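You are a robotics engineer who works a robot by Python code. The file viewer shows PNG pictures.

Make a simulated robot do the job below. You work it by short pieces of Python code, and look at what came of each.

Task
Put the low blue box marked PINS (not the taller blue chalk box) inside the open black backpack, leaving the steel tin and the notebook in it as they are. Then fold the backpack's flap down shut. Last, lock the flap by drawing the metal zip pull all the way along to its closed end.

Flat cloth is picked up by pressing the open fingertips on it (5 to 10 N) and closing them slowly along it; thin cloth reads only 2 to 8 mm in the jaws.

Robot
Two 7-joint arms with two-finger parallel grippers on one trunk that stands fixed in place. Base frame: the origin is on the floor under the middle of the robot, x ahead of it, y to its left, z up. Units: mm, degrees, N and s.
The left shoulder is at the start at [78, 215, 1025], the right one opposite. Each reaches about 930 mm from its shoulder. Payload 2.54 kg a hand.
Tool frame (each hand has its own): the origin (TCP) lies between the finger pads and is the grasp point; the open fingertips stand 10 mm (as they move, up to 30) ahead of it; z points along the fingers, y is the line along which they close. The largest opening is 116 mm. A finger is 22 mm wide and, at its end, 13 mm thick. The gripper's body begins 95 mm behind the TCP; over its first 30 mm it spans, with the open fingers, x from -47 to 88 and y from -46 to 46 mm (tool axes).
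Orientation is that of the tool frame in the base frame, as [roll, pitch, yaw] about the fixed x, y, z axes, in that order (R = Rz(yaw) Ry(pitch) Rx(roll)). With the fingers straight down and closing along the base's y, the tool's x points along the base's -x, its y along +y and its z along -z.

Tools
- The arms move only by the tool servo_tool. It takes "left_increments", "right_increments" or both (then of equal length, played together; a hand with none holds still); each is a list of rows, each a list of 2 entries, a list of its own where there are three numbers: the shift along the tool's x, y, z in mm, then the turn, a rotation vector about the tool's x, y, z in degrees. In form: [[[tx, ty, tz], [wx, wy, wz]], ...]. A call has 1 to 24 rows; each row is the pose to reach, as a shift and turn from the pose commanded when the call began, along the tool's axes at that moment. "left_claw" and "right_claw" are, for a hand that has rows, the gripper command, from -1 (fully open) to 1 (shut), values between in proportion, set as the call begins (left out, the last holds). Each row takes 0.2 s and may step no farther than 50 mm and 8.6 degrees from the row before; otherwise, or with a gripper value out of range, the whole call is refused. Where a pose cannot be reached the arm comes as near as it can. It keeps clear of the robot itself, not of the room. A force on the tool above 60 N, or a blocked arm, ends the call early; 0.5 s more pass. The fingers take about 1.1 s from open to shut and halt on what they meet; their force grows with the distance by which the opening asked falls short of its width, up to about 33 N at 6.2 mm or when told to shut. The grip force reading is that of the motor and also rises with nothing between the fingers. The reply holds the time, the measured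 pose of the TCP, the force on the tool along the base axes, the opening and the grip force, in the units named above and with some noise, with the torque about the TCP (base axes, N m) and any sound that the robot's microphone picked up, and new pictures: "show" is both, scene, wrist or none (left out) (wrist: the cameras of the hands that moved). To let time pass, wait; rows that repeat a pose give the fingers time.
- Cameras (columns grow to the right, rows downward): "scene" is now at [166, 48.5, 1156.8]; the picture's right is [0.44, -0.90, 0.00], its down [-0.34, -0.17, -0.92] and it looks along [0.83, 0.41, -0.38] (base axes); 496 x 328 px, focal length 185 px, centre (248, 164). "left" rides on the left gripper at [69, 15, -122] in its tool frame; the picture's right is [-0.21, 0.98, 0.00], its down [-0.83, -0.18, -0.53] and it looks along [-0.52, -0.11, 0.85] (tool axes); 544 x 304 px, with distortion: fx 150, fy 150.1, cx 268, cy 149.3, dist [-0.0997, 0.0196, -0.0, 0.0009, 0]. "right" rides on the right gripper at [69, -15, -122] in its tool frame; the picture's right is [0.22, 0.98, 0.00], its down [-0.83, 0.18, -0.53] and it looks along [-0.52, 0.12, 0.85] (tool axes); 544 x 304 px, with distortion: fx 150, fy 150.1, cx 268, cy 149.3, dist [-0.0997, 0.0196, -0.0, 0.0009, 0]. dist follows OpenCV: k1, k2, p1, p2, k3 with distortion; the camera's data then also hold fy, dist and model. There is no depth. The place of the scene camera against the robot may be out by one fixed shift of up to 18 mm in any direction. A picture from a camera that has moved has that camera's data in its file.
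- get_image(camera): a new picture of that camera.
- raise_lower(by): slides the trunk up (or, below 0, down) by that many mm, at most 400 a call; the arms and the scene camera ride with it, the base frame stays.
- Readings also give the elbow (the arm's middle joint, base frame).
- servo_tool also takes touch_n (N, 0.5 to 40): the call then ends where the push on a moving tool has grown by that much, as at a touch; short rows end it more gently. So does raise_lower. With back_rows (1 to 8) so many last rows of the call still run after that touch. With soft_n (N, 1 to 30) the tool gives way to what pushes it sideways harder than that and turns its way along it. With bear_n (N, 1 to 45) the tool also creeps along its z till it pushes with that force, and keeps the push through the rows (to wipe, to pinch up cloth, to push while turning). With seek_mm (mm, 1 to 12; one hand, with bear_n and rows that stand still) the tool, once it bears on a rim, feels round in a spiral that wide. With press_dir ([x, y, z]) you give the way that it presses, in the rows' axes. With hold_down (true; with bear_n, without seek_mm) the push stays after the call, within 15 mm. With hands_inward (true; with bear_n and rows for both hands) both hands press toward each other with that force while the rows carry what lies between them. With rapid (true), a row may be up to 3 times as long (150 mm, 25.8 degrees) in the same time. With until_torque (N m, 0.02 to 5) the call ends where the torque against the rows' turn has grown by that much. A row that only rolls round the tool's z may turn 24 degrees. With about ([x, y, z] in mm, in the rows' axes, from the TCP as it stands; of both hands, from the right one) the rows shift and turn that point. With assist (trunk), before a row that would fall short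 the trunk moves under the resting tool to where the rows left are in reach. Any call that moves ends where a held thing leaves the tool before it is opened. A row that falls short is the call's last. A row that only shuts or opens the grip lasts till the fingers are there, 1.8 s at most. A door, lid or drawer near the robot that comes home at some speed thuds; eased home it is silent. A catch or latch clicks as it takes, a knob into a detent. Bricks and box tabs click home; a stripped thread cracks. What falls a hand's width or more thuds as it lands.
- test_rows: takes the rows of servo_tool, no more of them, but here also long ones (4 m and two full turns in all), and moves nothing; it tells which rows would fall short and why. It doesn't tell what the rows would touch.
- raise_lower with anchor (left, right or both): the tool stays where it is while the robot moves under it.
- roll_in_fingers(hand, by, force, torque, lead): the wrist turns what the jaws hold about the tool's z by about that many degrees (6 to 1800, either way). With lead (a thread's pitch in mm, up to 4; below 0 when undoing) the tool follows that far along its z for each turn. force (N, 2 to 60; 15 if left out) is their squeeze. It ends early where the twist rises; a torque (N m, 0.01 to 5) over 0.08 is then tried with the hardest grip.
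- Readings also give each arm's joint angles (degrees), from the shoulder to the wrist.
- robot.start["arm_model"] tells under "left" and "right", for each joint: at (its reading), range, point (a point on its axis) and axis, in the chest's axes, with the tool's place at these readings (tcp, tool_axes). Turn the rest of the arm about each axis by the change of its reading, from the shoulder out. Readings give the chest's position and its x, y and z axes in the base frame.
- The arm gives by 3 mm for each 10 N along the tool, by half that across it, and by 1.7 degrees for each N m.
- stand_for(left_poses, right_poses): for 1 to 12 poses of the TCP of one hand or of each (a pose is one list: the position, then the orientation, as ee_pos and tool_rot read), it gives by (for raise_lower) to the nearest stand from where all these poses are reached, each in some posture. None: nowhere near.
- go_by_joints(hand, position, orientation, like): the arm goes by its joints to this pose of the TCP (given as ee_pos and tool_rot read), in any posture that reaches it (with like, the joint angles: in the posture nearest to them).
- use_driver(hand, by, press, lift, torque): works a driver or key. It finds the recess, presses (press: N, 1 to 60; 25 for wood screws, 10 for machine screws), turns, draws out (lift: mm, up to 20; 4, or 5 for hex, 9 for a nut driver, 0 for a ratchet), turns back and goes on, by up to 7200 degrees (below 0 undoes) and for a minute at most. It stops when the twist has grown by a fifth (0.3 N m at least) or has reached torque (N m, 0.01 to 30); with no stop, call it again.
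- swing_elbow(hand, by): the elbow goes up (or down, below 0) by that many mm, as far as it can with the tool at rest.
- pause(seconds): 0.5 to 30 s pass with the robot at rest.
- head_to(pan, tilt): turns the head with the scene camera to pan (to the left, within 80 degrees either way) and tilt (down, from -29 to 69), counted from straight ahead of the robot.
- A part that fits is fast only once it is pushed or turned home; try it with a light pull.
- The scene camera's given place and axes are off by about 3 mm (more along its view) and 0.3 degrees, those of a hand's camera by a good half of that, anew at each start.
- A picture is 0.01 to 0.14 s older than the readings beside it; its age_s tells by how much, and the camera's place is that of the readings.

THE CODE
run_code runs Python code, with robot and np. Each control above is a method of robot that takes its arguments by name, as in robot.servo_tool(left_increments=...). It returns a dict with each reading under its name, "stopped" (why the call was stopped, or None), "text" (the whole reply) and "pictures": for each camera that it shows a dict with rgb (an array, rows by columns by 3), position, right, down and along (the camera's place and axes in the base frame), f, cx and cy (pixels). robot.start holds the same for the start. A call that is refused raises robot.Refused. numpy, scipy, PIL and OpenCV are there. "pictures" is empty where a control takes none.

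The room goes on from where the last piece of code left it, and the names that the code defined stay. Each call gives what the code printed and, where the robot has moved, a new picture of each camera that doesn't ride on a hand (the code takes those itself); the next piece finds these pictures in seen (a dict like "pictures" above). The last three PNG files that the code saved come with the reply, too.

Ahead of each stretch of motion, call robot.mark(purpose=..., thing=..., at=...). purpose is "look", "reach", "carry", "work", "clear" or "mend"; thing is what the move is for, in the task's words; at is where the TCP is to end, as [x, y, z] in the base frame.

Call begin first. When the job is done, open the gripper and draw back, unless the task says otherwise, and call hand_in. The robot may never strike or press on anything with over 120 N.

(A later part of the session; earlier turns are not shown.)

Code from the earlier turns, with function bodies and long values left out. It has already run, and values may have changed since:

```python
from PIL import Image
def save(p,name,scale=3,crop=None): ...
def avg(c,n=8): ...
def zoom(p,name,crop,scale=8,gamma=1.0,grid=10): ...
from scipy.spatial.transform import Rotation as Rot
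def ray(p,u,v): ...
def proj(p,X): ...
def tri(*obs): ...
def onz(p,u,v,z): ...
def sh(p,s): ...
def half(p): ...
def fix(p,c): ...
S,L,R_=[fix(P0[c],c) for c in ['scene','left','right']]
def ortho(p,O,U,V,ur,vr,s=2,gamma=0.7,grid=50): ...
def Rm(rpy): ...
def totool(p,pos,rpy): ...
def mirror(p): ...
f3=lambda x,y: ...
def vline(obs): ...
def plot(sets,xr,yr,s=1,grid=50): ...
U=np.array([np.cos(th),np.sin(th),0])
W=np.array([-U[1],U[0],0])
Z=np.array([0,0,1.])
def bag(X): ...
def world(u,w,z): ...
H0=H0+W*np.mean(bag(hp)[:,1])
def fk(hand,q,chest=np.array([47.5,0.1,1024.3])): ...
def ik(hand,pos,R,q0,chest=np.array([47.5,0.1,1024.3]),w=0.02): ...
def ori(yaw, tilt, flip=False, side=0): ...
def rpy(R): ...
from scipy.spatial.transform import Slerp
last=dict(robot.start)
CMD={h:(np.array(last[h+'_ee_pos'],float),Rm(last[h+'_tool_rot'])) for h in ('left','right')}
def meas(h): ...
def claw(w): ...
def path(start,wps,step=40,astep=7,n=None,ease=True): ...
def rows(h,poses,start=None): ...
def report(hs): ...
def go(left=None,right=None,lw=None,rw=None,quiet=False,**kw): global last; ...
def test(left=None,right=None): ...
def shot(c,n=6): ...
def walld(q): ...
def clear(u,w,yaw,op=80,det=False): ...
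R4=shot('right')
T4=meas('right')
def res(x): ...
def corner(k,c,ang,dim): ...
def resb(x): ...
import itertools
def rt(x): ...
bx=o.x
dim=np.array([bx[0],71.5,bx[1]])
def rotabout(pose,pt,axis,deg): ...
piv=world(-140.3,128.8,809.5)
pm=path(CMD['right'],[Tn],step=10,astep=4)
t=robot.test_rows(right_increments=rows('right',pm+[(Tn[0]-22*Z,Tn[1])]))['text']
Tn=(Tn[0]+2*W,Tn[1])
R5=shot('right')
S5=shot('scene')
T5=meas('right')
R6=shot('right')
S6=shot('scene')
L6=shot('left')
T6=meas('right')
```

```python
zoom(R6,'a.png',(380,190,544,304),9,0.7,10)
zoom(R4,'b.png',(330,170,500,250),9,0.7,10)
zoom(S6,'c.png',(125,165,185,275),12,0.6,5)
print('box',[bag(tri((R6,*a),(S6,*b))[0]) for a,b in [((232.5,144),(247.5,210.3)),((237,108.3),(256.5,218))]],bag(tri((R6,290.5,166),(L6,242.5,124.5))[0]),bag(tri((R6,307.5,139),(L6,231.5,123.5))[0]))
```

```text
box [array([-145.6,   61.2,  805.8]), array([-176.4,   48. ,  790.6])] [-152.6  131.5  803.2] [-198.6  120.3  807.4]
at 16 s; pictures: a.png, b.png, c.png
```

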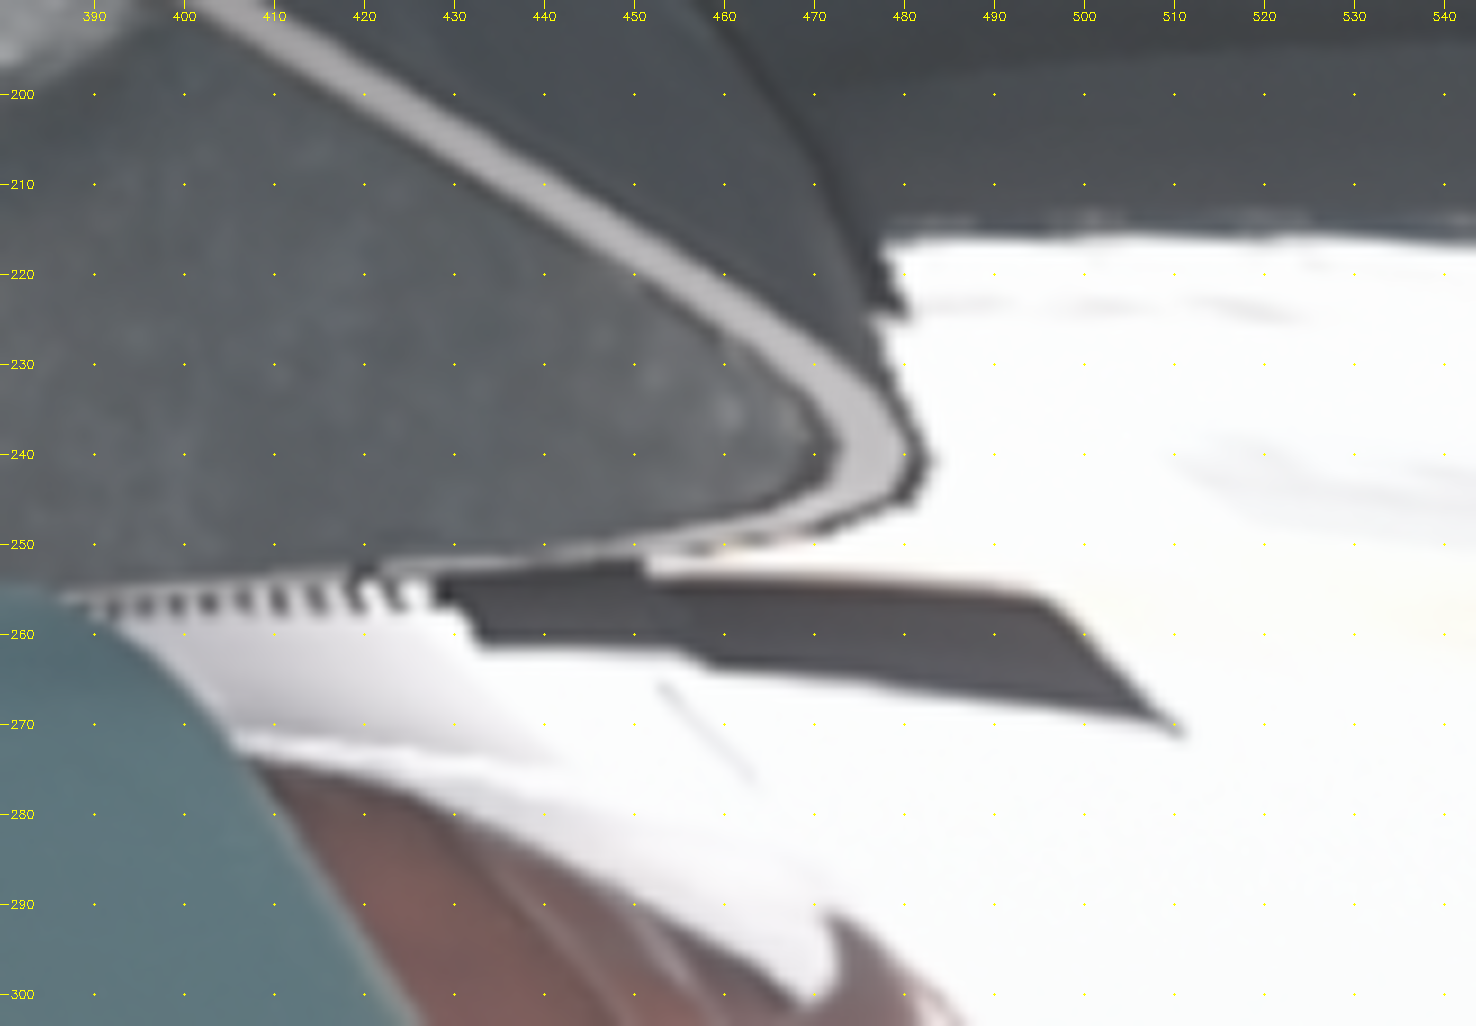

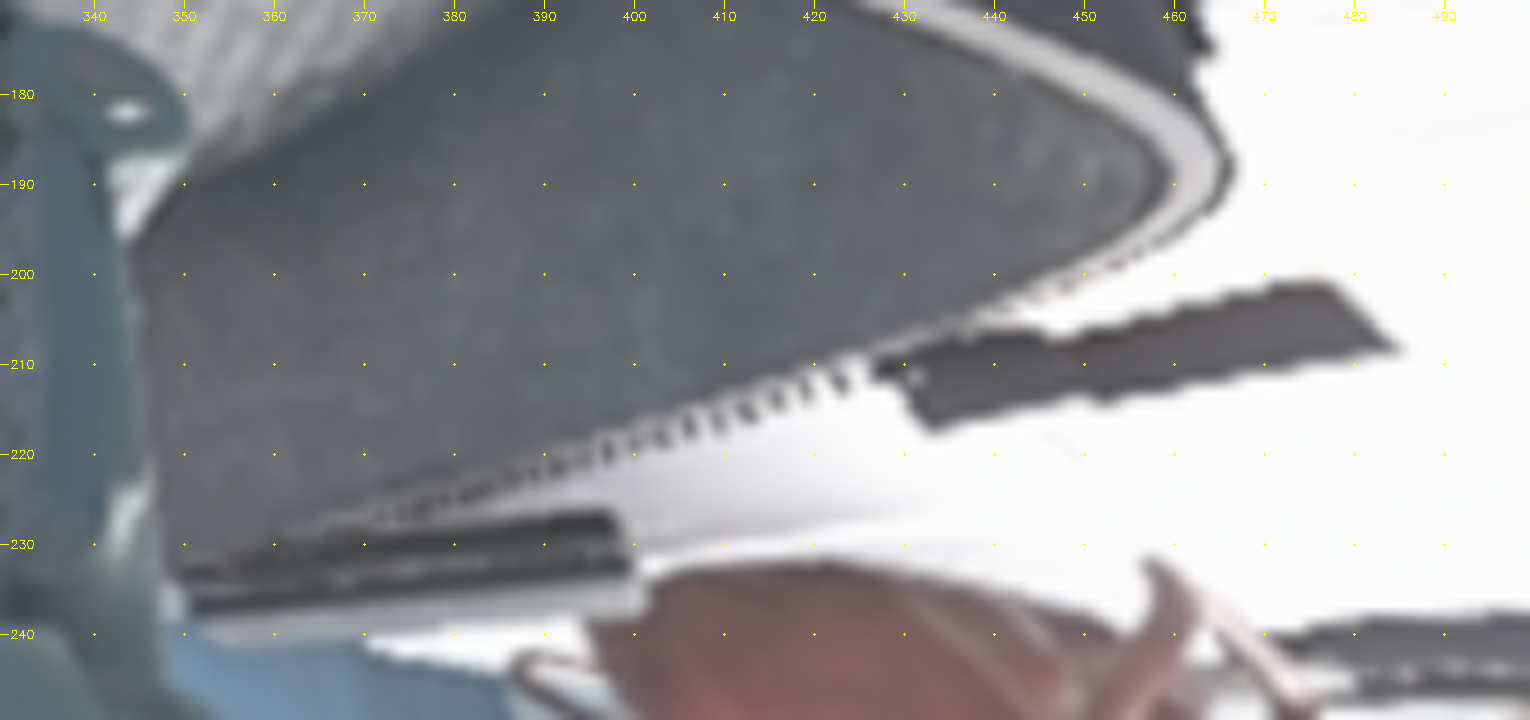

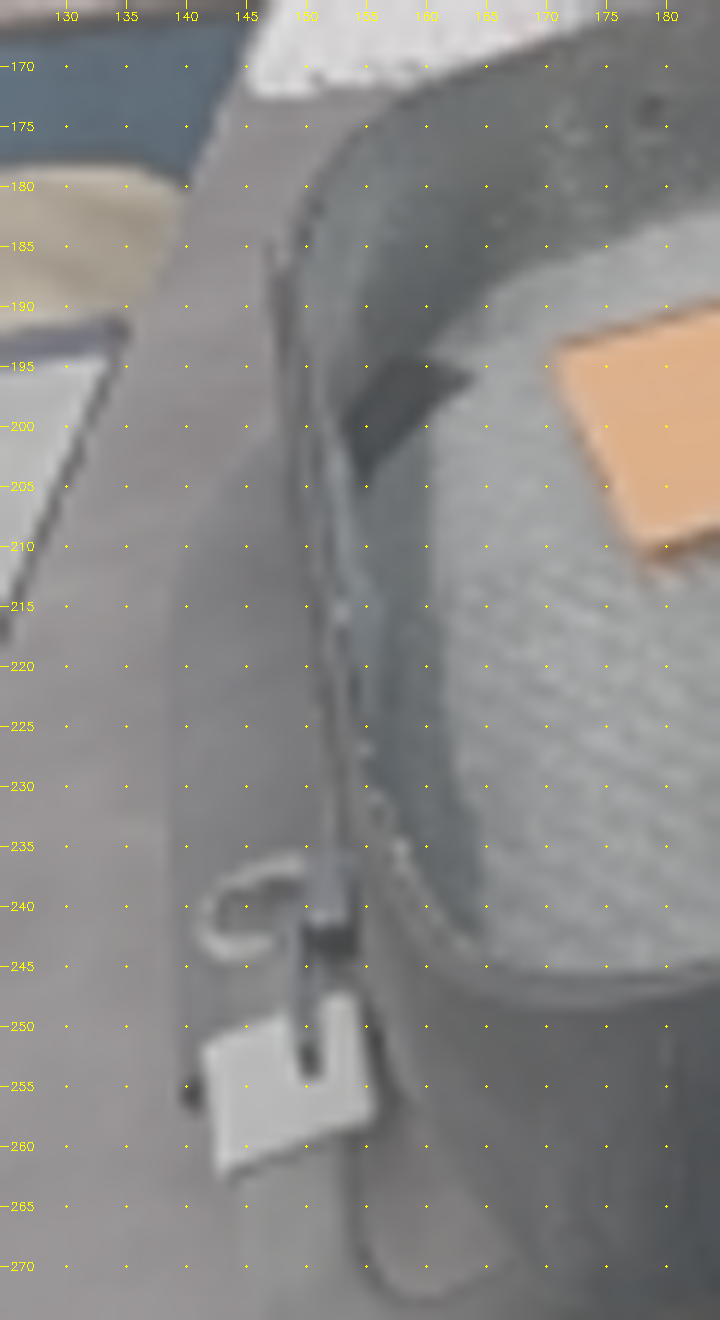

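```python
for nm,ob in [('tab top end',[(R6,511,271),(R4,485,208.5),(S6,150,249.5)]),('tab bot end',[(R6,496,255.5),(R4,477,200.5),(S6,150.3,254)]),('slider top rear',[(R6,456,262),(R4,451,213.5),(S6,152,241.2)]),('slider top front',[(R6,433,262),(R4,433,217.7),(S6,151.5,235.5)])]:
    X,r=tri(*ob);print(nm,bag(X),r)
print('zip end',[bag(onz(S6,147.2,184.5,z)) for z in (838,842)],bag(onz(L6,321,115,840)))
# flap outline in R3/R4/R6
zoom(R4,'a.png',(0,40,220,304),5,0.6,20)
zoom(S6,'b.png',(220,85,350,210),9,0.7,10)
ims=[ortho(p,H0+z*Z,U,W,(-270,260),(-60,380),1.7,0.7,50) for p,z in ((L,840),(L6,840))]
Image.fromarray(np.hstack(ims)).save('c.png')
```

```text
tab top end [-220.   317.2  850. ] [array([ 0.5, -2.2]), array([ 0.5, -1.2]), array([-0.4, -1.6])]
tab bot end [-220.   318.7  840.5] [array([ 1.8, -1.8]), array([-0. , -2.1]), array([-0.5, -2.2])]
slider top rear [-195.8  312.7  849.5] [array([ 1.9, -1.8]), array([-0.3, -1.8]), array([-0.4, -2.2])]
slider top front [-177.9  312.6  849.9] [array([ 1.4, -2.2]), array([ 0.1, -1.5]), array([-0.3, -2.2])]
zip end [array([ 93.9, 315.6, 838. ]), array([ 85.4, 315.1, 842. ])] [118.3 313.1 840. ]
at 16 s; pictures: a.png, b.png, c.png
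```

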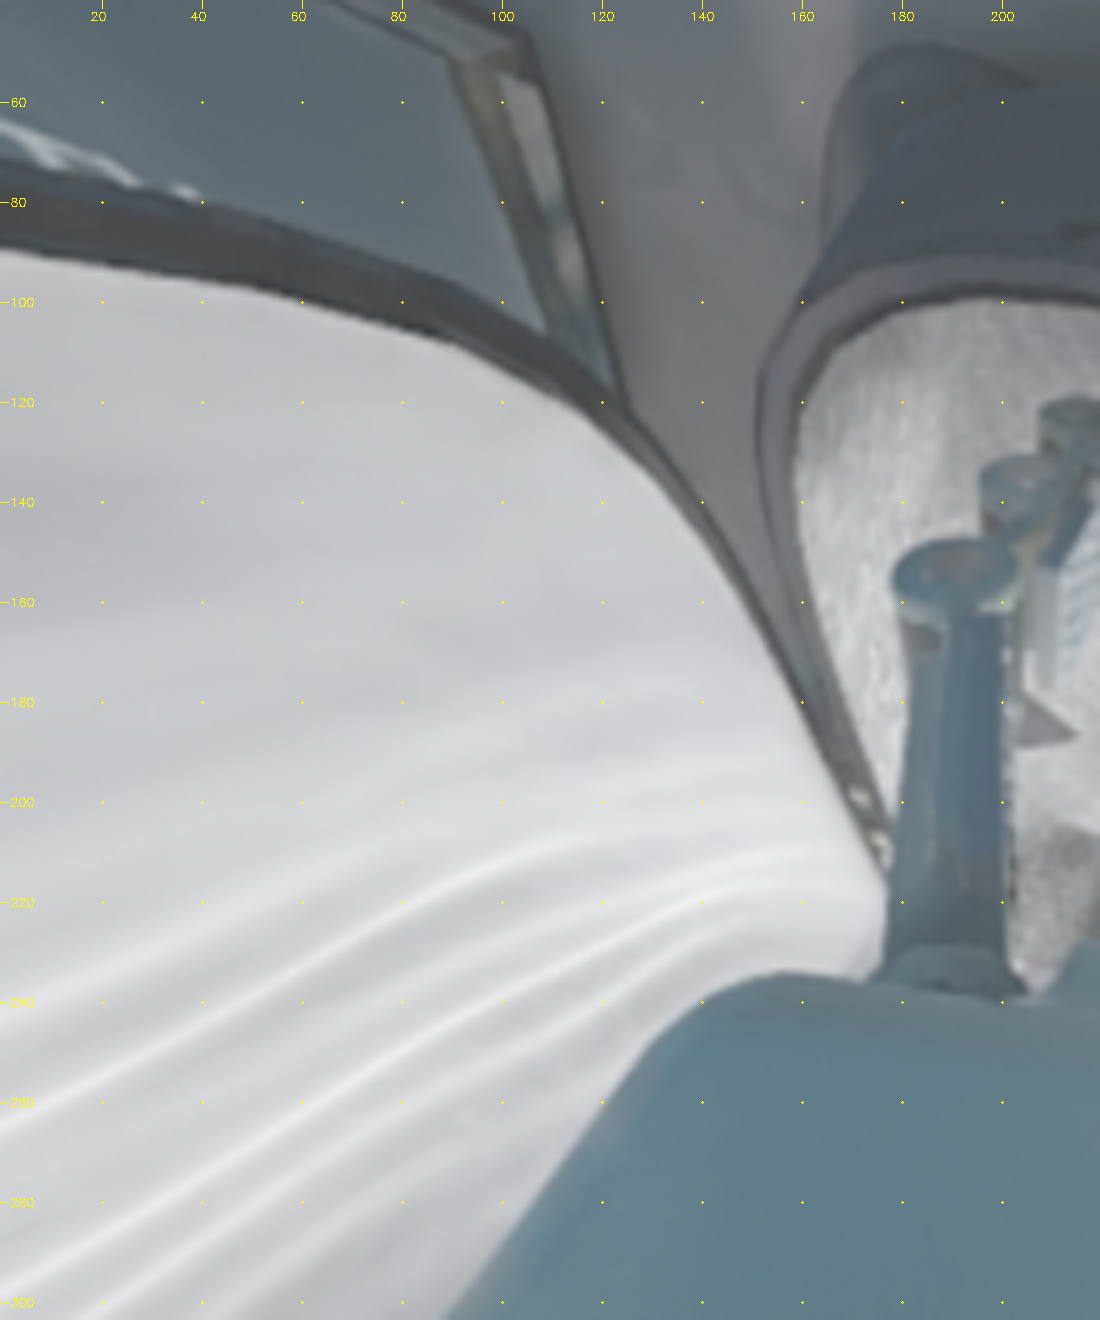

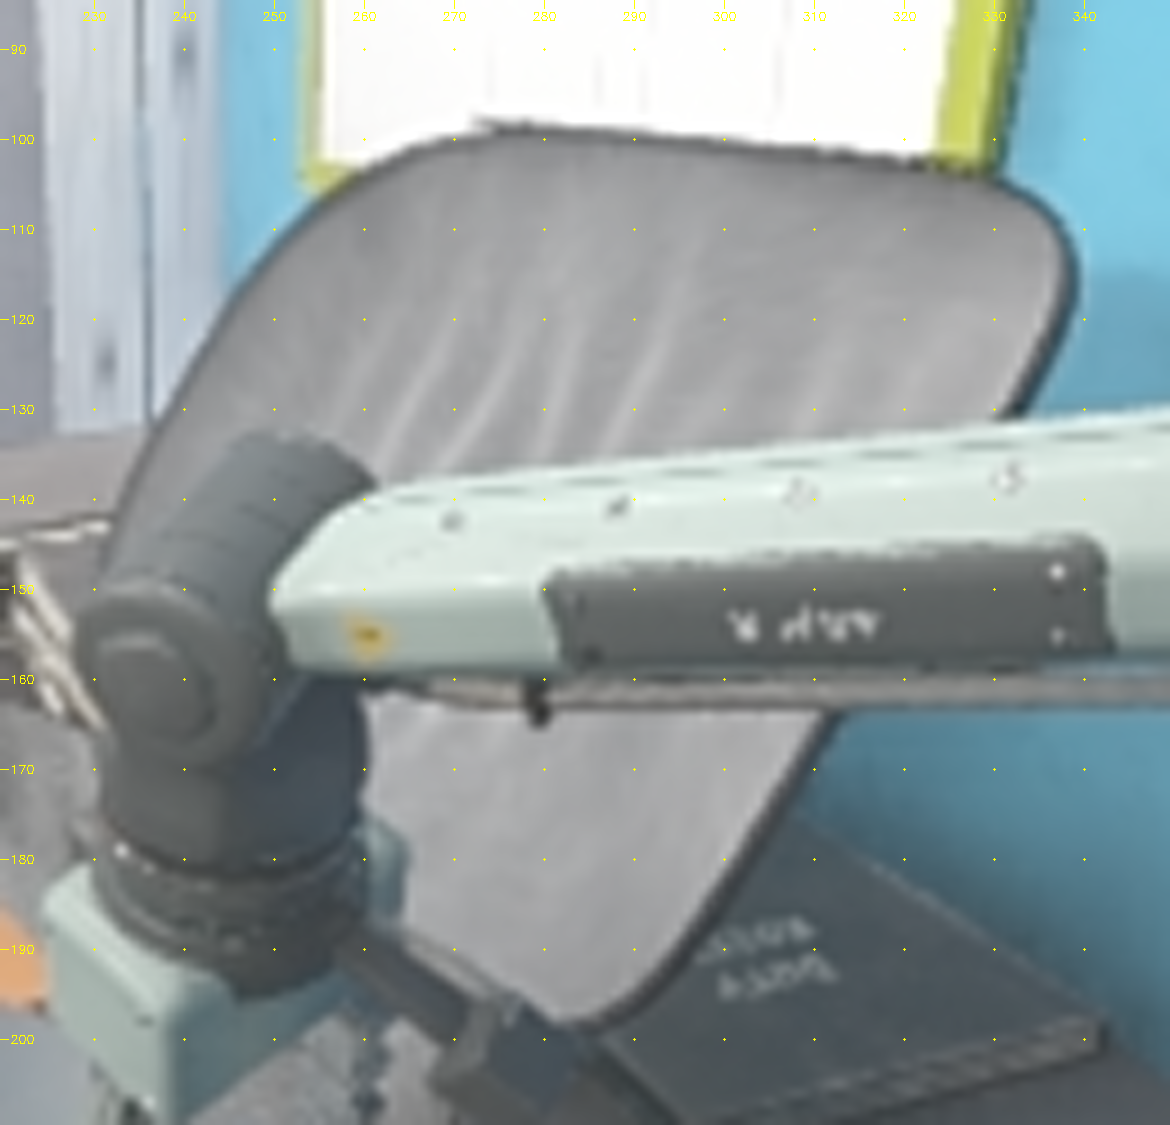

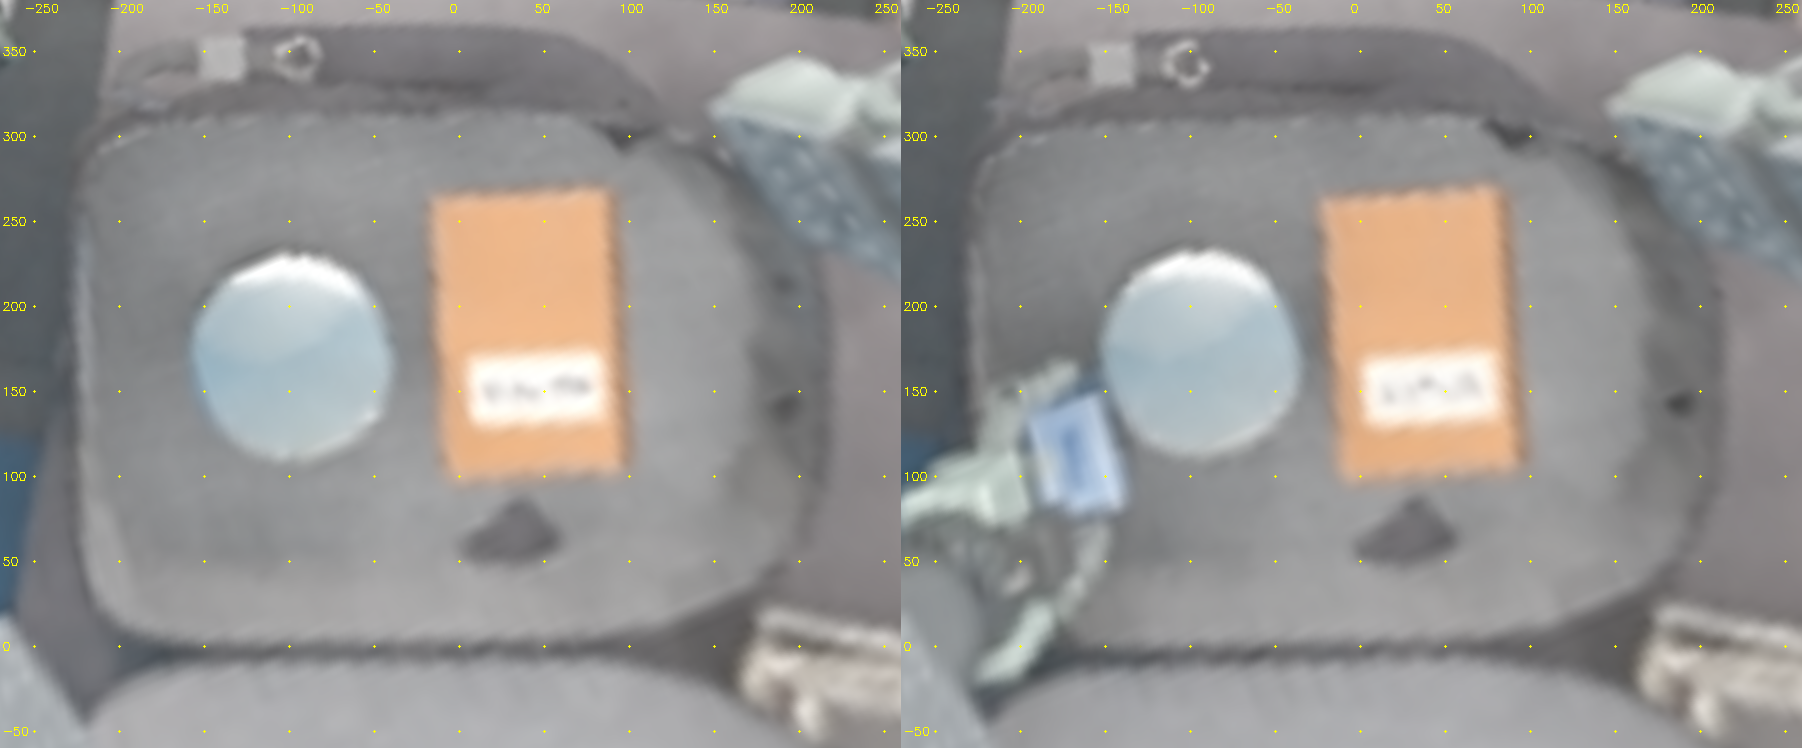

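```python
H0=H0-1.5*W-0.5*U
th=np.radians(55.5);U=np.array([np.cos(th),np.sin(th),0]);W=np.array([-U[1],U[0],0])
HZ=843
def flapax(ang):
    a=np.radians(ang);return np.cos(a)*W+np.sin(a)*Z,-np.sin(a)*W+np.cos(a)*Z
def flappose(ang,u=-205,e=235,n=10,sgn=-1,lean=0,pitch=0):
    E,N=flapax(ang)
    z=U;x=sgn*E;y=np.cross(z,x);R=np.c_[x,y,z]
    R=Rot.from_rotvec(N*np.radians(lean)).as_matrix()@Rot.from_rotvec(-E*np.radians(pitch)).as_matrix()@R
    return (H0+HZ*Z+u*U+e*E+n*N,R)
up=(T6[0]-75*T6[1][:,2],T6[1])
for e in (200,235):
  for sgn in (-1,1):
    ps=[up,flappose(125,-300,e,sgn=sgn)]+[flappose(a,e=e,sgn=sgn) for a in np.linspace(125,5,9)]+[flappose(5,-280,e,sgn=sgn)]
    print(e,sgn,end=' ');test(right=ps)
    q=np.array(last['right_joint angles']);prev=CMD['right']
    for p in ps:
        for pp in path(prev,[p],ease=False): q,e1,e2=ik('right',*pp,q,w=0.05)
        prev=p
        print('   ',q,round(e1,1),fk('right',q)[2][[3,5]].ravel())
```

```text
200 -1 right hand would fall short: row 8, 9, 10, 11, 12 (row 8: joint 5, 7 at its end (1 is at the shoulder); short by 35.0 mm and 11.0 degrees; another posture of the arm reaches the last pose; with assist the robot looks for a place from which the rows are in reach)
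    [ 111.7   -8.1  -99.5   80.9  -83.4   71.1 -159.9] 0.0 [ 398.1 -146.1 1148.4  442.9  188.9 1107.3]
    [  72.    47.4  -71.4  109.3 -122.6    9.5 -122.5] 0.0 [ 318.1 -459.6  952.7  507.5 -180.7 1001.1]
    [  73.8   31.6  -71.8   94.6 -125.3   11.2 -123.2] 0.0 [ 375.2 -382.   944.5  561.2 -102.4 1001. ]
    [  72.3   29.5  -67.1  101.5 -139.    19.9 -125.5] 0.0 [ 378.8 -371.1  936.3  524.1  -76.9 1027.5]
    [  72.6   27.   -66.8  107.9 -150.2   27.5 -129. ] 0.0 [ 385.5 -357.3  936.   482.5  -48.3 1041.3]
    [  73.5   23.9  -69.4  113.5 -160.2   34.6 -133.6] 0.0 [ 393.5 -339.8  937.9  439.4  -18.7 1041.7]
    [  63.1   16.2  -63.3  117.7 -164.    43.9 -156.3] 0.0 [ 385.9 -295.5  878.2  397.8    9.9 1028.5]
    [  61.4   13.1  -65.2  119.6 -164.    47.5 -172. ] 5.9 [ 384.5 -276.7  866.6  372.2   27.6 1018.9]
    [  73.6   13.8  -77.7  120.2 -164.    49.1 -172. ] 14.9 [ 409.2 -279.2  930.8  352.2   45.8 1014.9]
    [  85.6   10.   -90.1  119.7 -164.    52.9 -172. ] 23.2 [ 424.6 -256.   997.5  329.2   70.8 1004.4]
    [  96.     2.1 -101.7  117.9 -164.    58.4 -172. ] 29.9 [ 426.5 -208.4 1056.9  303.6  100.   980.9]
    [  95.8    9.3 -100.6  132.4 -164.    66.  -172. ] 35.5 [ 424.7 -252.2 1055.6  261.2   39.2  989.9]
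200 1 right hand would fall short: row 2, 3, 4, 5, 6, 7, 8, 9, 10, 11, 12 (row 2: joint 5, 7 at its end (1 is at the shoulder); short by 91.0 mm and 45.0 degrees; another posture of the arm reaches the last pose; with assist the robot looks for a place from which the rows are in reach)
    [ 111.7   -8.1  -99.5   80.9  -83.4   71.1 -159.9] 0.0 [ 398.1 -146.1 1148.4  442.9  188.9 1107.3]
    [ 151.4    5.4 -144.4  118.7 -164.    37.5 -172. ] 52.1 [ 258.8 -236.1 1323.6  417.2  -44.2 1091.1]
    [ 143.2   -4.1 -143.6  101.4 -164.    32.2 -172. ] 42.0 [ 299.  -178.3 1293.6  479.7   17.8 1081.9]
    [ 151.9  -16.5 -146.1  107.6 -164.    44.7 -172. ] 41.2 [ 248.6 -104.7 1309.8  427.8   48.2 1063.8]
    [ 160.4  -23.  -144.3  114.  -164.    51.2 -172. ] 37.2 [ 199.5  -67.4 1318.   381.9   56.6 1058.5]
    [ 170.   -23.  -139.   121.3 -164.    50.9 -172. ] 48.1 [ 147.4  -66.1 1333.9  332.1   53.5 1074. ]
    [ 170.   -23.  -134.8  125.5 -164.    57.6 -172. ] 46.0 [ 146.3  -65.1 1333.7  303.5   52.4 1055.4]
    [ 170.   -23.  -131.1  129.5 -164.    61.6 -172. ] 58.2 [ 145.3  -64.3 1333.5  277.1   48.1 1040.3]
    [ 170.   -23.  -128.   133.  -164.    63.1 -172. ] 79.9 [ 144.5  -63.6 1333.4  255.    41.5 1028.9]
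    [ 170.   -23.  -125.9  135.9 -164.    62.4 -172. ] 106.6 [ 143.9  -63.2 1333.3  238.2   33.8 1020.8]
    [ 170.   -23.  -124.7  138.3 -164.    60.3 -172. ] 136.4 [ 143.5  -63.  1333.3  226.9   25.4 1015.2]
    [ 170.   -23.  -124.5  144.  -164.    66.3 -172. ] 104.8 [ 143.4  -63.  1333.3  209.9   -2.  1004.9]
235 -1 right hand would fall short: row 8, 9, 10, 11, 12 (row 8: joint 5, 7 at its end (1 is at the shoulder); short by 36.0 mm and 9.0 degrees; another posture of the arm reaches the last pose; with assist the robot looks for a place from which the rows are in reach)
    [ 111.7   -8.1  -99.5   80.9  -83.4   71.1 -159.9] 0.0 [ 398.1 -146.1 1148.4  442.9  188.9 1107.3]
    [  82.    48.5  -79.   106.  -105.3    6.4 -133.5] 0.0 [ 322.2 -464.1  993.9  524.  -192.1 1029.7]
    [  81.2   32.6  -76.9   91.4 -110.4    8.7 -132. ] 0.0 [ 380.1 -386.9  982.2  577.7 -113.8 1029.7]
    [  77.2   29.9  -67.7   99.5 -131.    20.2 -129.3] 0.0 [ 384.1 -373.4  962.6  533.9  -83.6 1060.4]
    [  77.1   26.8  -66.2  107.  -144.4   28.9 -130.7] 0.0 [ 391.8 -356.5  960.6  485.   -50.  1076.2]
    [  78.    23.   -68.4  113.4 -155.6   37.1 -134. ] 0.0 [ 401.2 -334.7  962.8  434.4  -15.3 1076.1]
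    [  74.1   16.9  -68.7  118.3 -164.    46.2 -145.5] 0.0 [ 406.7 -298.8  937.8  385.6   18.3 1060.2]
    [  63.     8.9  -63.8  120.7 -164.    53.4 -172. ] 5.2 [ 392.1 -251.3  873.9  352.3   41.1 1043.9]
    [  74.5    9.3  -76.4  121.3 -164.    54.9 -172. ] 14.4 [ 414.6 -252.3  935.5  327.6   62.2 1033.1]
    [  85.8    5.2  -88.8  120.4 -164.    58.5 -172. ] 22.7 [ 427.  -226.9  999.1  301.2   89.2 1014.6]
    [ 127.   -23.  -118.9  118.6 -164.    72.6 -125.1] 23.7 [ 335.2  -62.  1206.4  234.   129.3  943.5]
    [ 131.8  -23.  -118.9  132.3 -164.    83.6 -118. ] 25.7 [ 318.9  -62.  1227.4  190.    68.1  940.3]
235 1 right hand would fall short: row 2, 3, 4, 5, 6, 7, 8, 9, 10, 11, 12 (row 2: joint 5, 7 at its end (1 is at the shoulder); short by 98.0 mm and 44.0 degrees; another posture of the arm reaches the last pose; with assist the robot looks for a place from which the rows are in reach)
    [ 111.7   -8.1  -99.5   80.9  -83.4   71.1 -159.9] 0.0 [ 398.1 -146.1 1148.4  442.9  188.9 1107.3]
    [ 153.4    8.1 -145.7  115.2 -164.    30.4 -172. ] 51.3 [ 248.1 -252.8 1328.2  436.8  -58.6 1121.7]
    [ 144.5   -1.7 -144.3   98.  -164.    26.  -172. ] 41.6 [ 293.6 -192.9 1299.5  498.8    4.2 1112.4]
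    [ 154.4  -13.7 -146.2  105.6 -164.    38.9 -172. ] 41.2 [ 238.4 -121.4 1321.4  438.6   41.3 1099.2]
    [ 163.6  -23.  -144.9  112.4 -164.    48.  -172. ] 37.4 [ 182.8  -67.6 1324.5  386.5   59.4 1082.9]
    [ 170.   -23.  -139.1  119.2 -164.    52.  -172. ] 33.5 [ 147.4  -66.1 1333.9  338.3   60.6 1082. ]
    [ 170.   -23.  -134.   124.1 -164.    59.5 -172. ] 29.6 [ 146.1  -64.9 1333.7  304.5   60.8 1059.6]
    [ 170.   -23.  -129.5  128.6 -164.    63.6 -172. ] 45.1 [ 144.9  -63.9 1333.5  273.4   56.7 1042.1]
    [ 170.   -23.  -125.9  132.4 -164.    64.5 -172. ] 70.2 [ 143.9  -63.2 1333.3  247.8   50.  1029.5]
    [ 170.   -23.  -123.3  135.5 -164.    62.9 -172. ] 99.6 [ 143.1  -62.8 1333.3  229.    42.2 1020.9]
    [ 170.   -23.  -121.9  137.9 -164.    59.6 -172. ] 132.3 [ 142.7  -62.5 1333.2  216.9   33.8 1015.1]
    [ 170.   -23.  -121.4  144.  -164.    65.9 -172. ] 101.4 [ 142.5  -62.4 1333.2  198.8    4.5 1004.1]
at 16 s; pictures: scene
```

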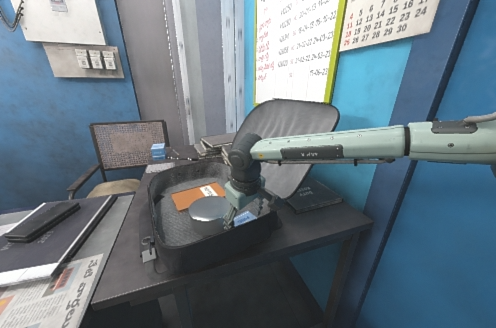

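```python
for lean in (-45,-30,-15,15,30,45):
  for pitch in (-30,-15,0,15):
    kw=dict(e=235,lean=lean,pitch=pitch)
    ps=[up,flappose(125,-300,**kw)]+[flappose(a,**kw) for a in np.linspace(125,5,13)]
    print(lean,pitch,np.round(np.array([U,W,Z])@ps[-1][1][:,2]*10,1),robot.test_rows(right_increments=rows('right',ps))['text'][28:130])
for lean in (-30,-15,0,15,30):
    kw=dict(e=235,lean=lean,sgn=1)
    mid=(world(-310,0,1000),flappose(180)[1])
    ps=[up,mid,flappose(125,-300,**kw)]+[flappose(a,**kw) for a in np.linspace(125,5,13)]
    print(lean,robot.test_rows(right_increments=rows('right',ps))['text'][:170])
```

```text
-45 -30 [ 6.1 -5.7 -5.5]  row 2, 3, 4, 5, 6, 7, 8, 9, 15 (row 2: joint 7 at its end (1 is at the shoulder); short by 206.0 mm a
-45 -15 [ 6.8 -6.6 -3.2]  row 2, 3, 4, 5, 6, 7, 14, 15 (row 2: joint 7 at its end (1 is at the shoulder); short by 146.0 mm and
-45 0 [ 7.1 -7.  -0.6]  row 3, 4, 14, 15 (row 3: joint 7 at its end (1 is at the shoulder); short by 93.0 mm and 0.0 degrees;
-45 15 [ 6.8 -7.   2. ]  row 13, 14, 15 (row 13: joint 2, 5, 6 at its end (1 is at the shoulder); short by 39.0 mm and 9.0 deg
-30 -30 [ 7.5 -3.9 -5.4]  row 2, 3, 4, 5, 6, 7, 8, 9, 10 (row 2: joint 7 at its end (1 is at the shoulder); short by 196.0 mm a
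-30 -15 [ 8.4 -4.6 -3. ]  row 2, 3, 4, 5, 6, 7 (row 2: joint 7 at its end (1 is at the shoulder); short by 130.0 mm and 32.0 de
-30 0 [ 8.7 -5.  -0.4]  row 15 (row 15: joint 2, 5 at its end (1 is at the shoulder); short by 38.0 mm and 9.0 degrees; anoth
-30 15 [ 8.4 -5.   2.2]  row 13, 14, 15 (row 13: joint 2, 5 at its end (1 is at the shoulder); short by 8.0 mm and 2.0 degrees
-15 -30 [ 8.4 -1.8 -5.2]  row 2, 3, 4, 5, 6, 7, 8, 9, 10, 11 (row 2: joint 7 at its end (1 is at the shoulder); short by 186.0 
-15 -15 [ 9.3 -2.3 -2.8]  row 2, 3, 4, 5, 6, 7 (row 2: joint 7 at its end (1 is at the shoulder); short by 111.0 mm and 30.0 de
-15 0 [ 9.7 -2.6 -0.2]  row 14, 15 (row 14: the arm would meet the robot's body; short by 18.0 mm and 4.0 degrees; another po
-15 15 [ 9.3 -2.7  2.4]  row 13, 14, 15 (row 13: the arm would meet the robot's body; short by 32.0 mm and 8.0 degrees; anothe
15 -30 [ 8.4  2.7 -4.8]  row 2, 3, 4, 5, 6, 7, 8, 9, 10, 11 (row 2: joint 7 at its end (1 is at the shoulder); short by 162.0 
15 -15 [ 9.3  2.7 -2.4]  row 13, 14, 15 (row 13: joint 5, 7 at its end (1 is at the shoulder); short by 28.0 mm and 7.0 degree
15 0 [9.7 2.6 0.2]  row 10, 11, 12, 13, 14, 15 (row 10: joint 5, 7 at its end (1 is at the shoulder); short by 32.0 mm an
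15 15 [9.3 2.3 2.8]  row 5, 6, 7, 8, 9, 10, 11, 12, 13, 14, 15 (row 5: joint 5, 7 at its end (1 is at the shoulder); short
30 -30 [ 7.5  4.7 -4.6] 
30 -15 [ 8.4  5.  -2.2]  row 12, 13, 14, 15 (row 12: joint 5, 7 at its end (1 is at the shoulder); short by 22.0 mm and 5.0 de
30 0 [8.7 5.  0.4]  row 9, 10, 11, 12, 13, 14, 15 (row 9: joint 5, 7 at its end (1 is at the shoulder); short by 12.0 mm 
30 15 [8.4 4.6 3. ]  row 2, 3, 4, 5, 6, 7, 8, 9, 10, 11, 12, 13, 14, 15 (row 2: the arm would meet the robot's body; short
45 -30 [ 6.1  6.5 -4.4]  row 13, 14, 15 (row 13: joint 5, 7 at its end (1 is at the shoulder); short by 12.0 mm and 3.0 degree
45 -15 [ 6.8  7.  -2. ]  row 11, 12, 13, 14, 15 (row 11: joint 5, 7 at its end (1 is at the shoulder); short by 22.0 mm and 5.
45 0 [7.1 7.  0.6]  row 3, 4, 9, 10, 11, 12, 13, 14, 15 (row 3: the arm would meet the robot's body; short by 63.0 mm and
45 15 [6.8 6.6 3.2]  row 2, 3, 4, 5, 6, 7, 8, 9, 10, 11, 12, 13, 14, 15 (row 2: joint 5 at its end (1 is at the shoulder);
-30 right hand would fall short: row 3, 4, 5, 6, 7, 8, 9, 10, 11, 12, 13, 14, 15, 16 (row 3: joint 5, 7 at its end (1 is at the shoulder); short by 30.0 mm and 51.0 degrees; 
-15 right hand would fall short: row 3, 4, 5, 6, 7, 8, 9, 10, 11, 12, 13, 14, 15, 16 (row 3: joint 5, 7 at its end (1 is at the shoulder); short by 31.0 mm and 53.0 degrees; 
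0 right hand would fall short: row 3, 4, 5, 6, 7, 8, 9, 10, 11, 12, 13, 14, 15, 16 (row 3: joint 5, 7 at its end (1 is at the shoulder); short by 34.0 mm and 57.0 degrees; 
15 right hand would fall short: row 3, 4, 5, 6, 7, 8, 9, 10, 11, 12, 13, 14, 15, 16 (row 3: joint 5, 7 at its end (1 is at the shoulder); short by 36.0 mm and 62.0 degrees; 
30 right hand would fall short: row 3, 4, 5, 6, 7, 8, 9, 10, 11, 12, 13, 14, 15, 16 (row 3: joint 5 at its end (1 is at the shoulder); short by 40.0 mm and 67.0 degrees; ano
at 16 s; pictures: scene
```

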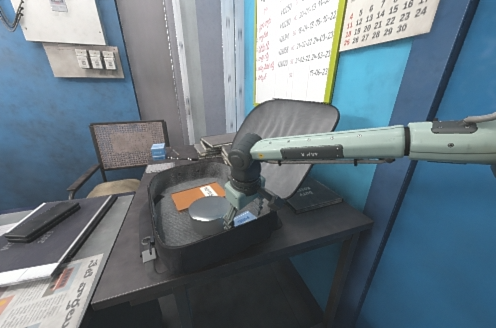

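```python
print(vline([(L,*f3(232,584)),(L,*f3(322,513)),(R_,95,150),(R_,135,126)]))
def arc(a,l0,l1,p0,p1,lag=0,u=-215,e=230,n=15):
    s=(125-a)/120
    return (flappose(a,u,e,n)[0],flappose(a+lag*s,lean=l0+(l1-l0)*s,pitch=p0+(p1-p0)*s)[1])
for prm in [(0,0,5,-15,0),(0,0,5,-20,0),(0,-15,5,-15,0),(0,0,5,-15,15),(0,0,5,-20,15),(0,15,5,-22,15),(0,10,5,-25,0),(0,-15,5,-8,0),(0,-15,10,-10,10)]:
    ps=[up,arc(125,*prm,u=-280)]+[arc(a,*prm) for a in np.linspace(125,5,13)]
    ps.append((ps[-1][0]-60*ps[-1][1][:,2],ps[-1][1]))
    print(prm,robot.test_rows(right_increments=rows('right',ps))['text'][:170])
```

```text
(array([ 523.7, -339.7]), array([-2.2,  2.2, -0.9,  0.9]))
(0, 0, 5, -15, 0) right hand would fall short: row 12, 13, 14, 15, 16 (row 12: joint 5, 7 at its end (1 is at the shoulder); short by 8.0 mm and 2.0 degrees; another posture of the arm rea
(0, 0, 5, -20, 0) right hand would fall short: row 14, 15, 16 (row 14: joint 5, 7 at its end (1 is at the shoulder); short by 20.0 mm and 5.0 degrees; another posture of the arm reaches th
(0, -15, 5, -15, 0) every row is in reach
(0, 0, 5, -15, 15) right hand would fall short: row 13, 14, 15, 16 (row 13: joint 5, 7 at its end (1 is at the shoulder); short by 32.0 mm and 7.0 degrees; another posture of the arm reache
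(0, 0, 5, -20, 15) right hand would fall short: row 14, 15, 16 (row 14: joint 5, 7 at its end (1 is at the shoulder); short by 10.0 mm and 2.0 degrees; another posture of the arm reaches th
(0, 15, 5, -22, 15) right hand would fall short: row 14, 15, 16 (row 14: joint 5, 7 at its end (1 is at the shoulder); short by 22.0 mm and 5.0 degrees; another posture of the arm reaches th
(0, 10, 5, -25, 0) every row is in reach
(0, -15, 5, -8, 0) right hand would fall short: row 12, 13, 14, 15 (row 12: joint 5 at its end (1 is at the shoulder); short by 31.0 mm and 7.0 degrees; another posture of the arm reaches t
(0, -15, 10, -10, 10) right hand would fall short: row 12, 13, 14, 15 (row 12: joint 5 at its end (1 is at the shoulder); short by 20.0 mm and 4.0 degrees; another posture of the arm reaches t
at 16 s; pictures: scene
```

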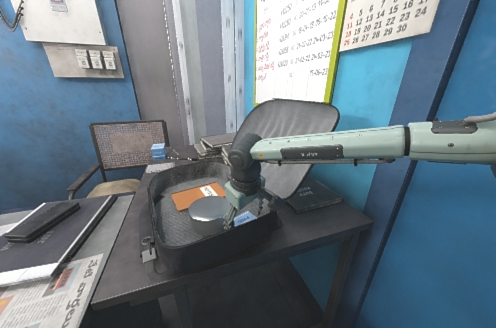

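```python
prm=(0,-10,8,-22,0)
pre=arc(125,*prm,u=-278)
Rmid=Slerp([0,1],Rot.from_matrix([T6[1],pre[1]]))(0.55).as_matrix()
up=(T6[0]+50*Z+4*W-8*U,T6[1])
p1=path(CMD['right'],[up,(world(-268,5,965),Rmid)],step=36,astep=7.5)
print(len(p1));print(bag(np.array([p for p,_ in p1])))
robot.mark(purpose='reach',thing="backpack's flap",at=list(arc(125,*prm)[0]))
go(right=p1)
R7=shot('right');S7=shot('scene');T7=meas('right')
zoom(R7,'a.png',(0,0,544,304),3,0.7,20)
zoom(S7,'b.png',(120,40,496,290),4,0.7,20)
```

```text
10
[[-175.    97.1  827.8]
 [-179.3   99.6  853.4]
 [-184.1   97.4  878.3]
 [-191.6   91.5  900.5]
 [-202.3   82.3  920.9]
 [-215.6   69.5  938.5]
 [-231.2   52.7  952.4]
 [-248.6   31.5  961.6]
 [-261.7   14.1  964.6]
 [-268.     5.   965. ]]
right err [-2.2  0.7  1.6] [0.1 0.1 0.1]
t 18.1 stopped None chest [48.2, -0.0, 1024.1]
right [551.0, 112.5, 966.6] bag [-268.7    7.2  966.6] [162.3, 52.9, -145.6] F [0.5, 0.3, -0.7] T [-0.02, 0.03, -0.02] grip 82.7 0.1 q [106.3, 31.6, -95.0, 113.9, -108.6, 40.3, -125.8] elbow [376.1, -381.6, 1110.6]
right joints allow a turn about the tool's z of [350.0, -130.0]
at 18 s; pictures: scene, a.png, b.png
```

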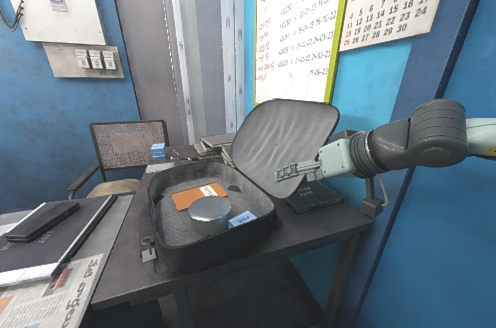

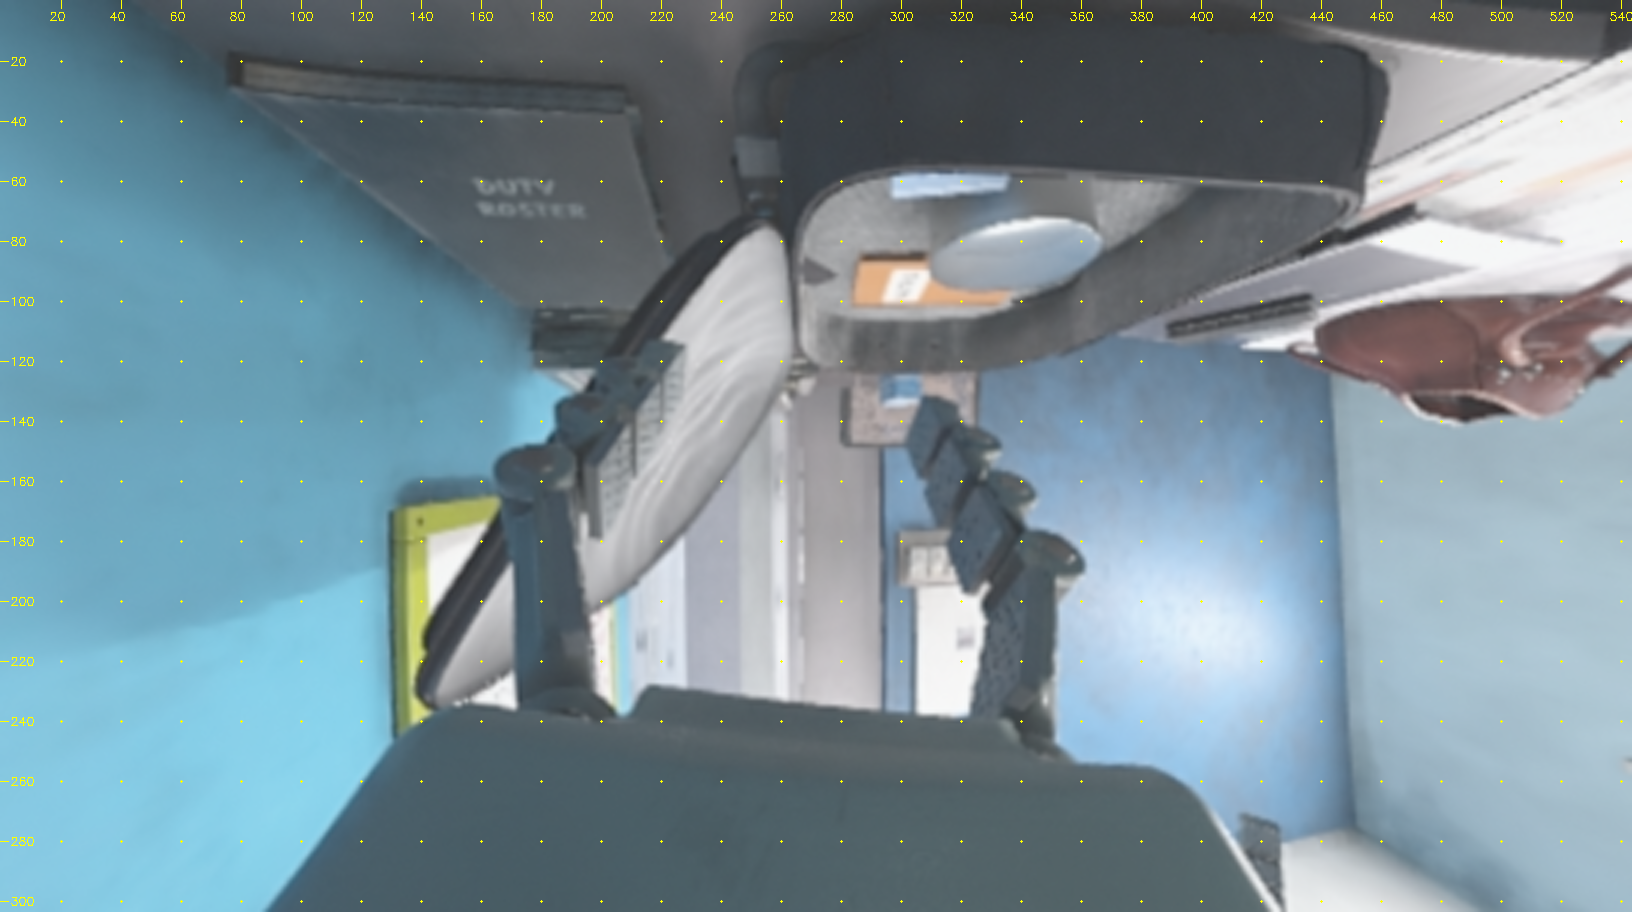

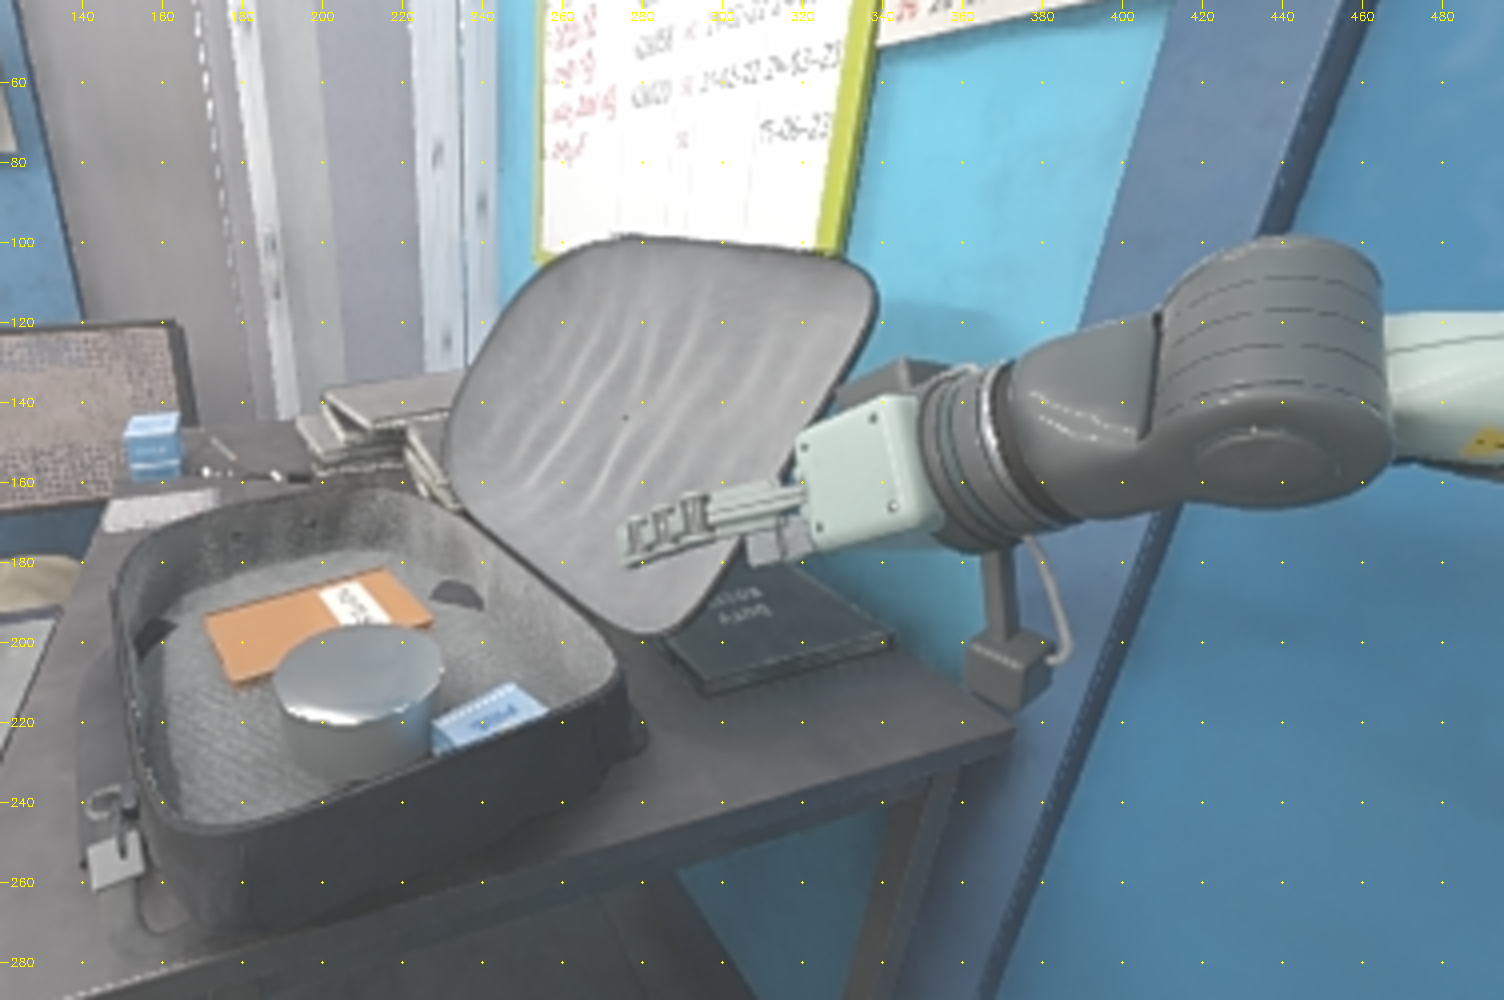

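```python
last=robot.swing_elbow(hand='right',by=110);report(['right'])
a=np.radians(125)
for q in [(252,74),(235,91),(222,110),(168,190),(145,231)]:
    o_,d=ray(R7,*q);X=o_+d*((H0-229*U-o_)@U)/(d@U);b=bag(X);print(b,np.degrees(np.arctan2(b[2]-HZ,b[1])),np.hypot(b[2]-HZ,b[1]))
p2=path(CMD['right'],[(world(-283,-70,1000),Slerp([0,1],Rot.from_matrix([Rmid,pre[1]]))(0.5).as_matrix()),pre],step=30,astep=7)
t=robot.test_rows(right_increments=rows('right',p2+[arc(a,*prm) for a in np.linspace(125,5,13)]))['text'];print(t,len(p2))
```

```text
t 19.4 stopped None chest [48.3, -0.1, 1024.3]
right [551.4, 112.1, 966.3] bag [-268.8    6.7  966.3] [162.4, 52.9, -145.6] F [0.1, 0.8, 0.2] T [0.0, -0.01, 0.01] grip 82.7 0.0 q [128.4, 25.4, -119.8, 113.9, -106.4, 20.2, -113.3] elbow [337.7, -346.1, 1218.8]
[-229.   -12.8  873.6] 112.76104678922376 33.20224460370945
[-229.  -34.  896.] 122.68043186519614 62.93817816760631
[-229.   -49.8  920.2] 122.83352712212607 91.82619747366877
[-229.  -118.2 1019.1] 123.86643031214926 212.05750591083273
[-229.  -151.3 1072.7] 123.38015673658188 275.0469312323507
every row is in reach 8
at 19 s; pictures: scene
```

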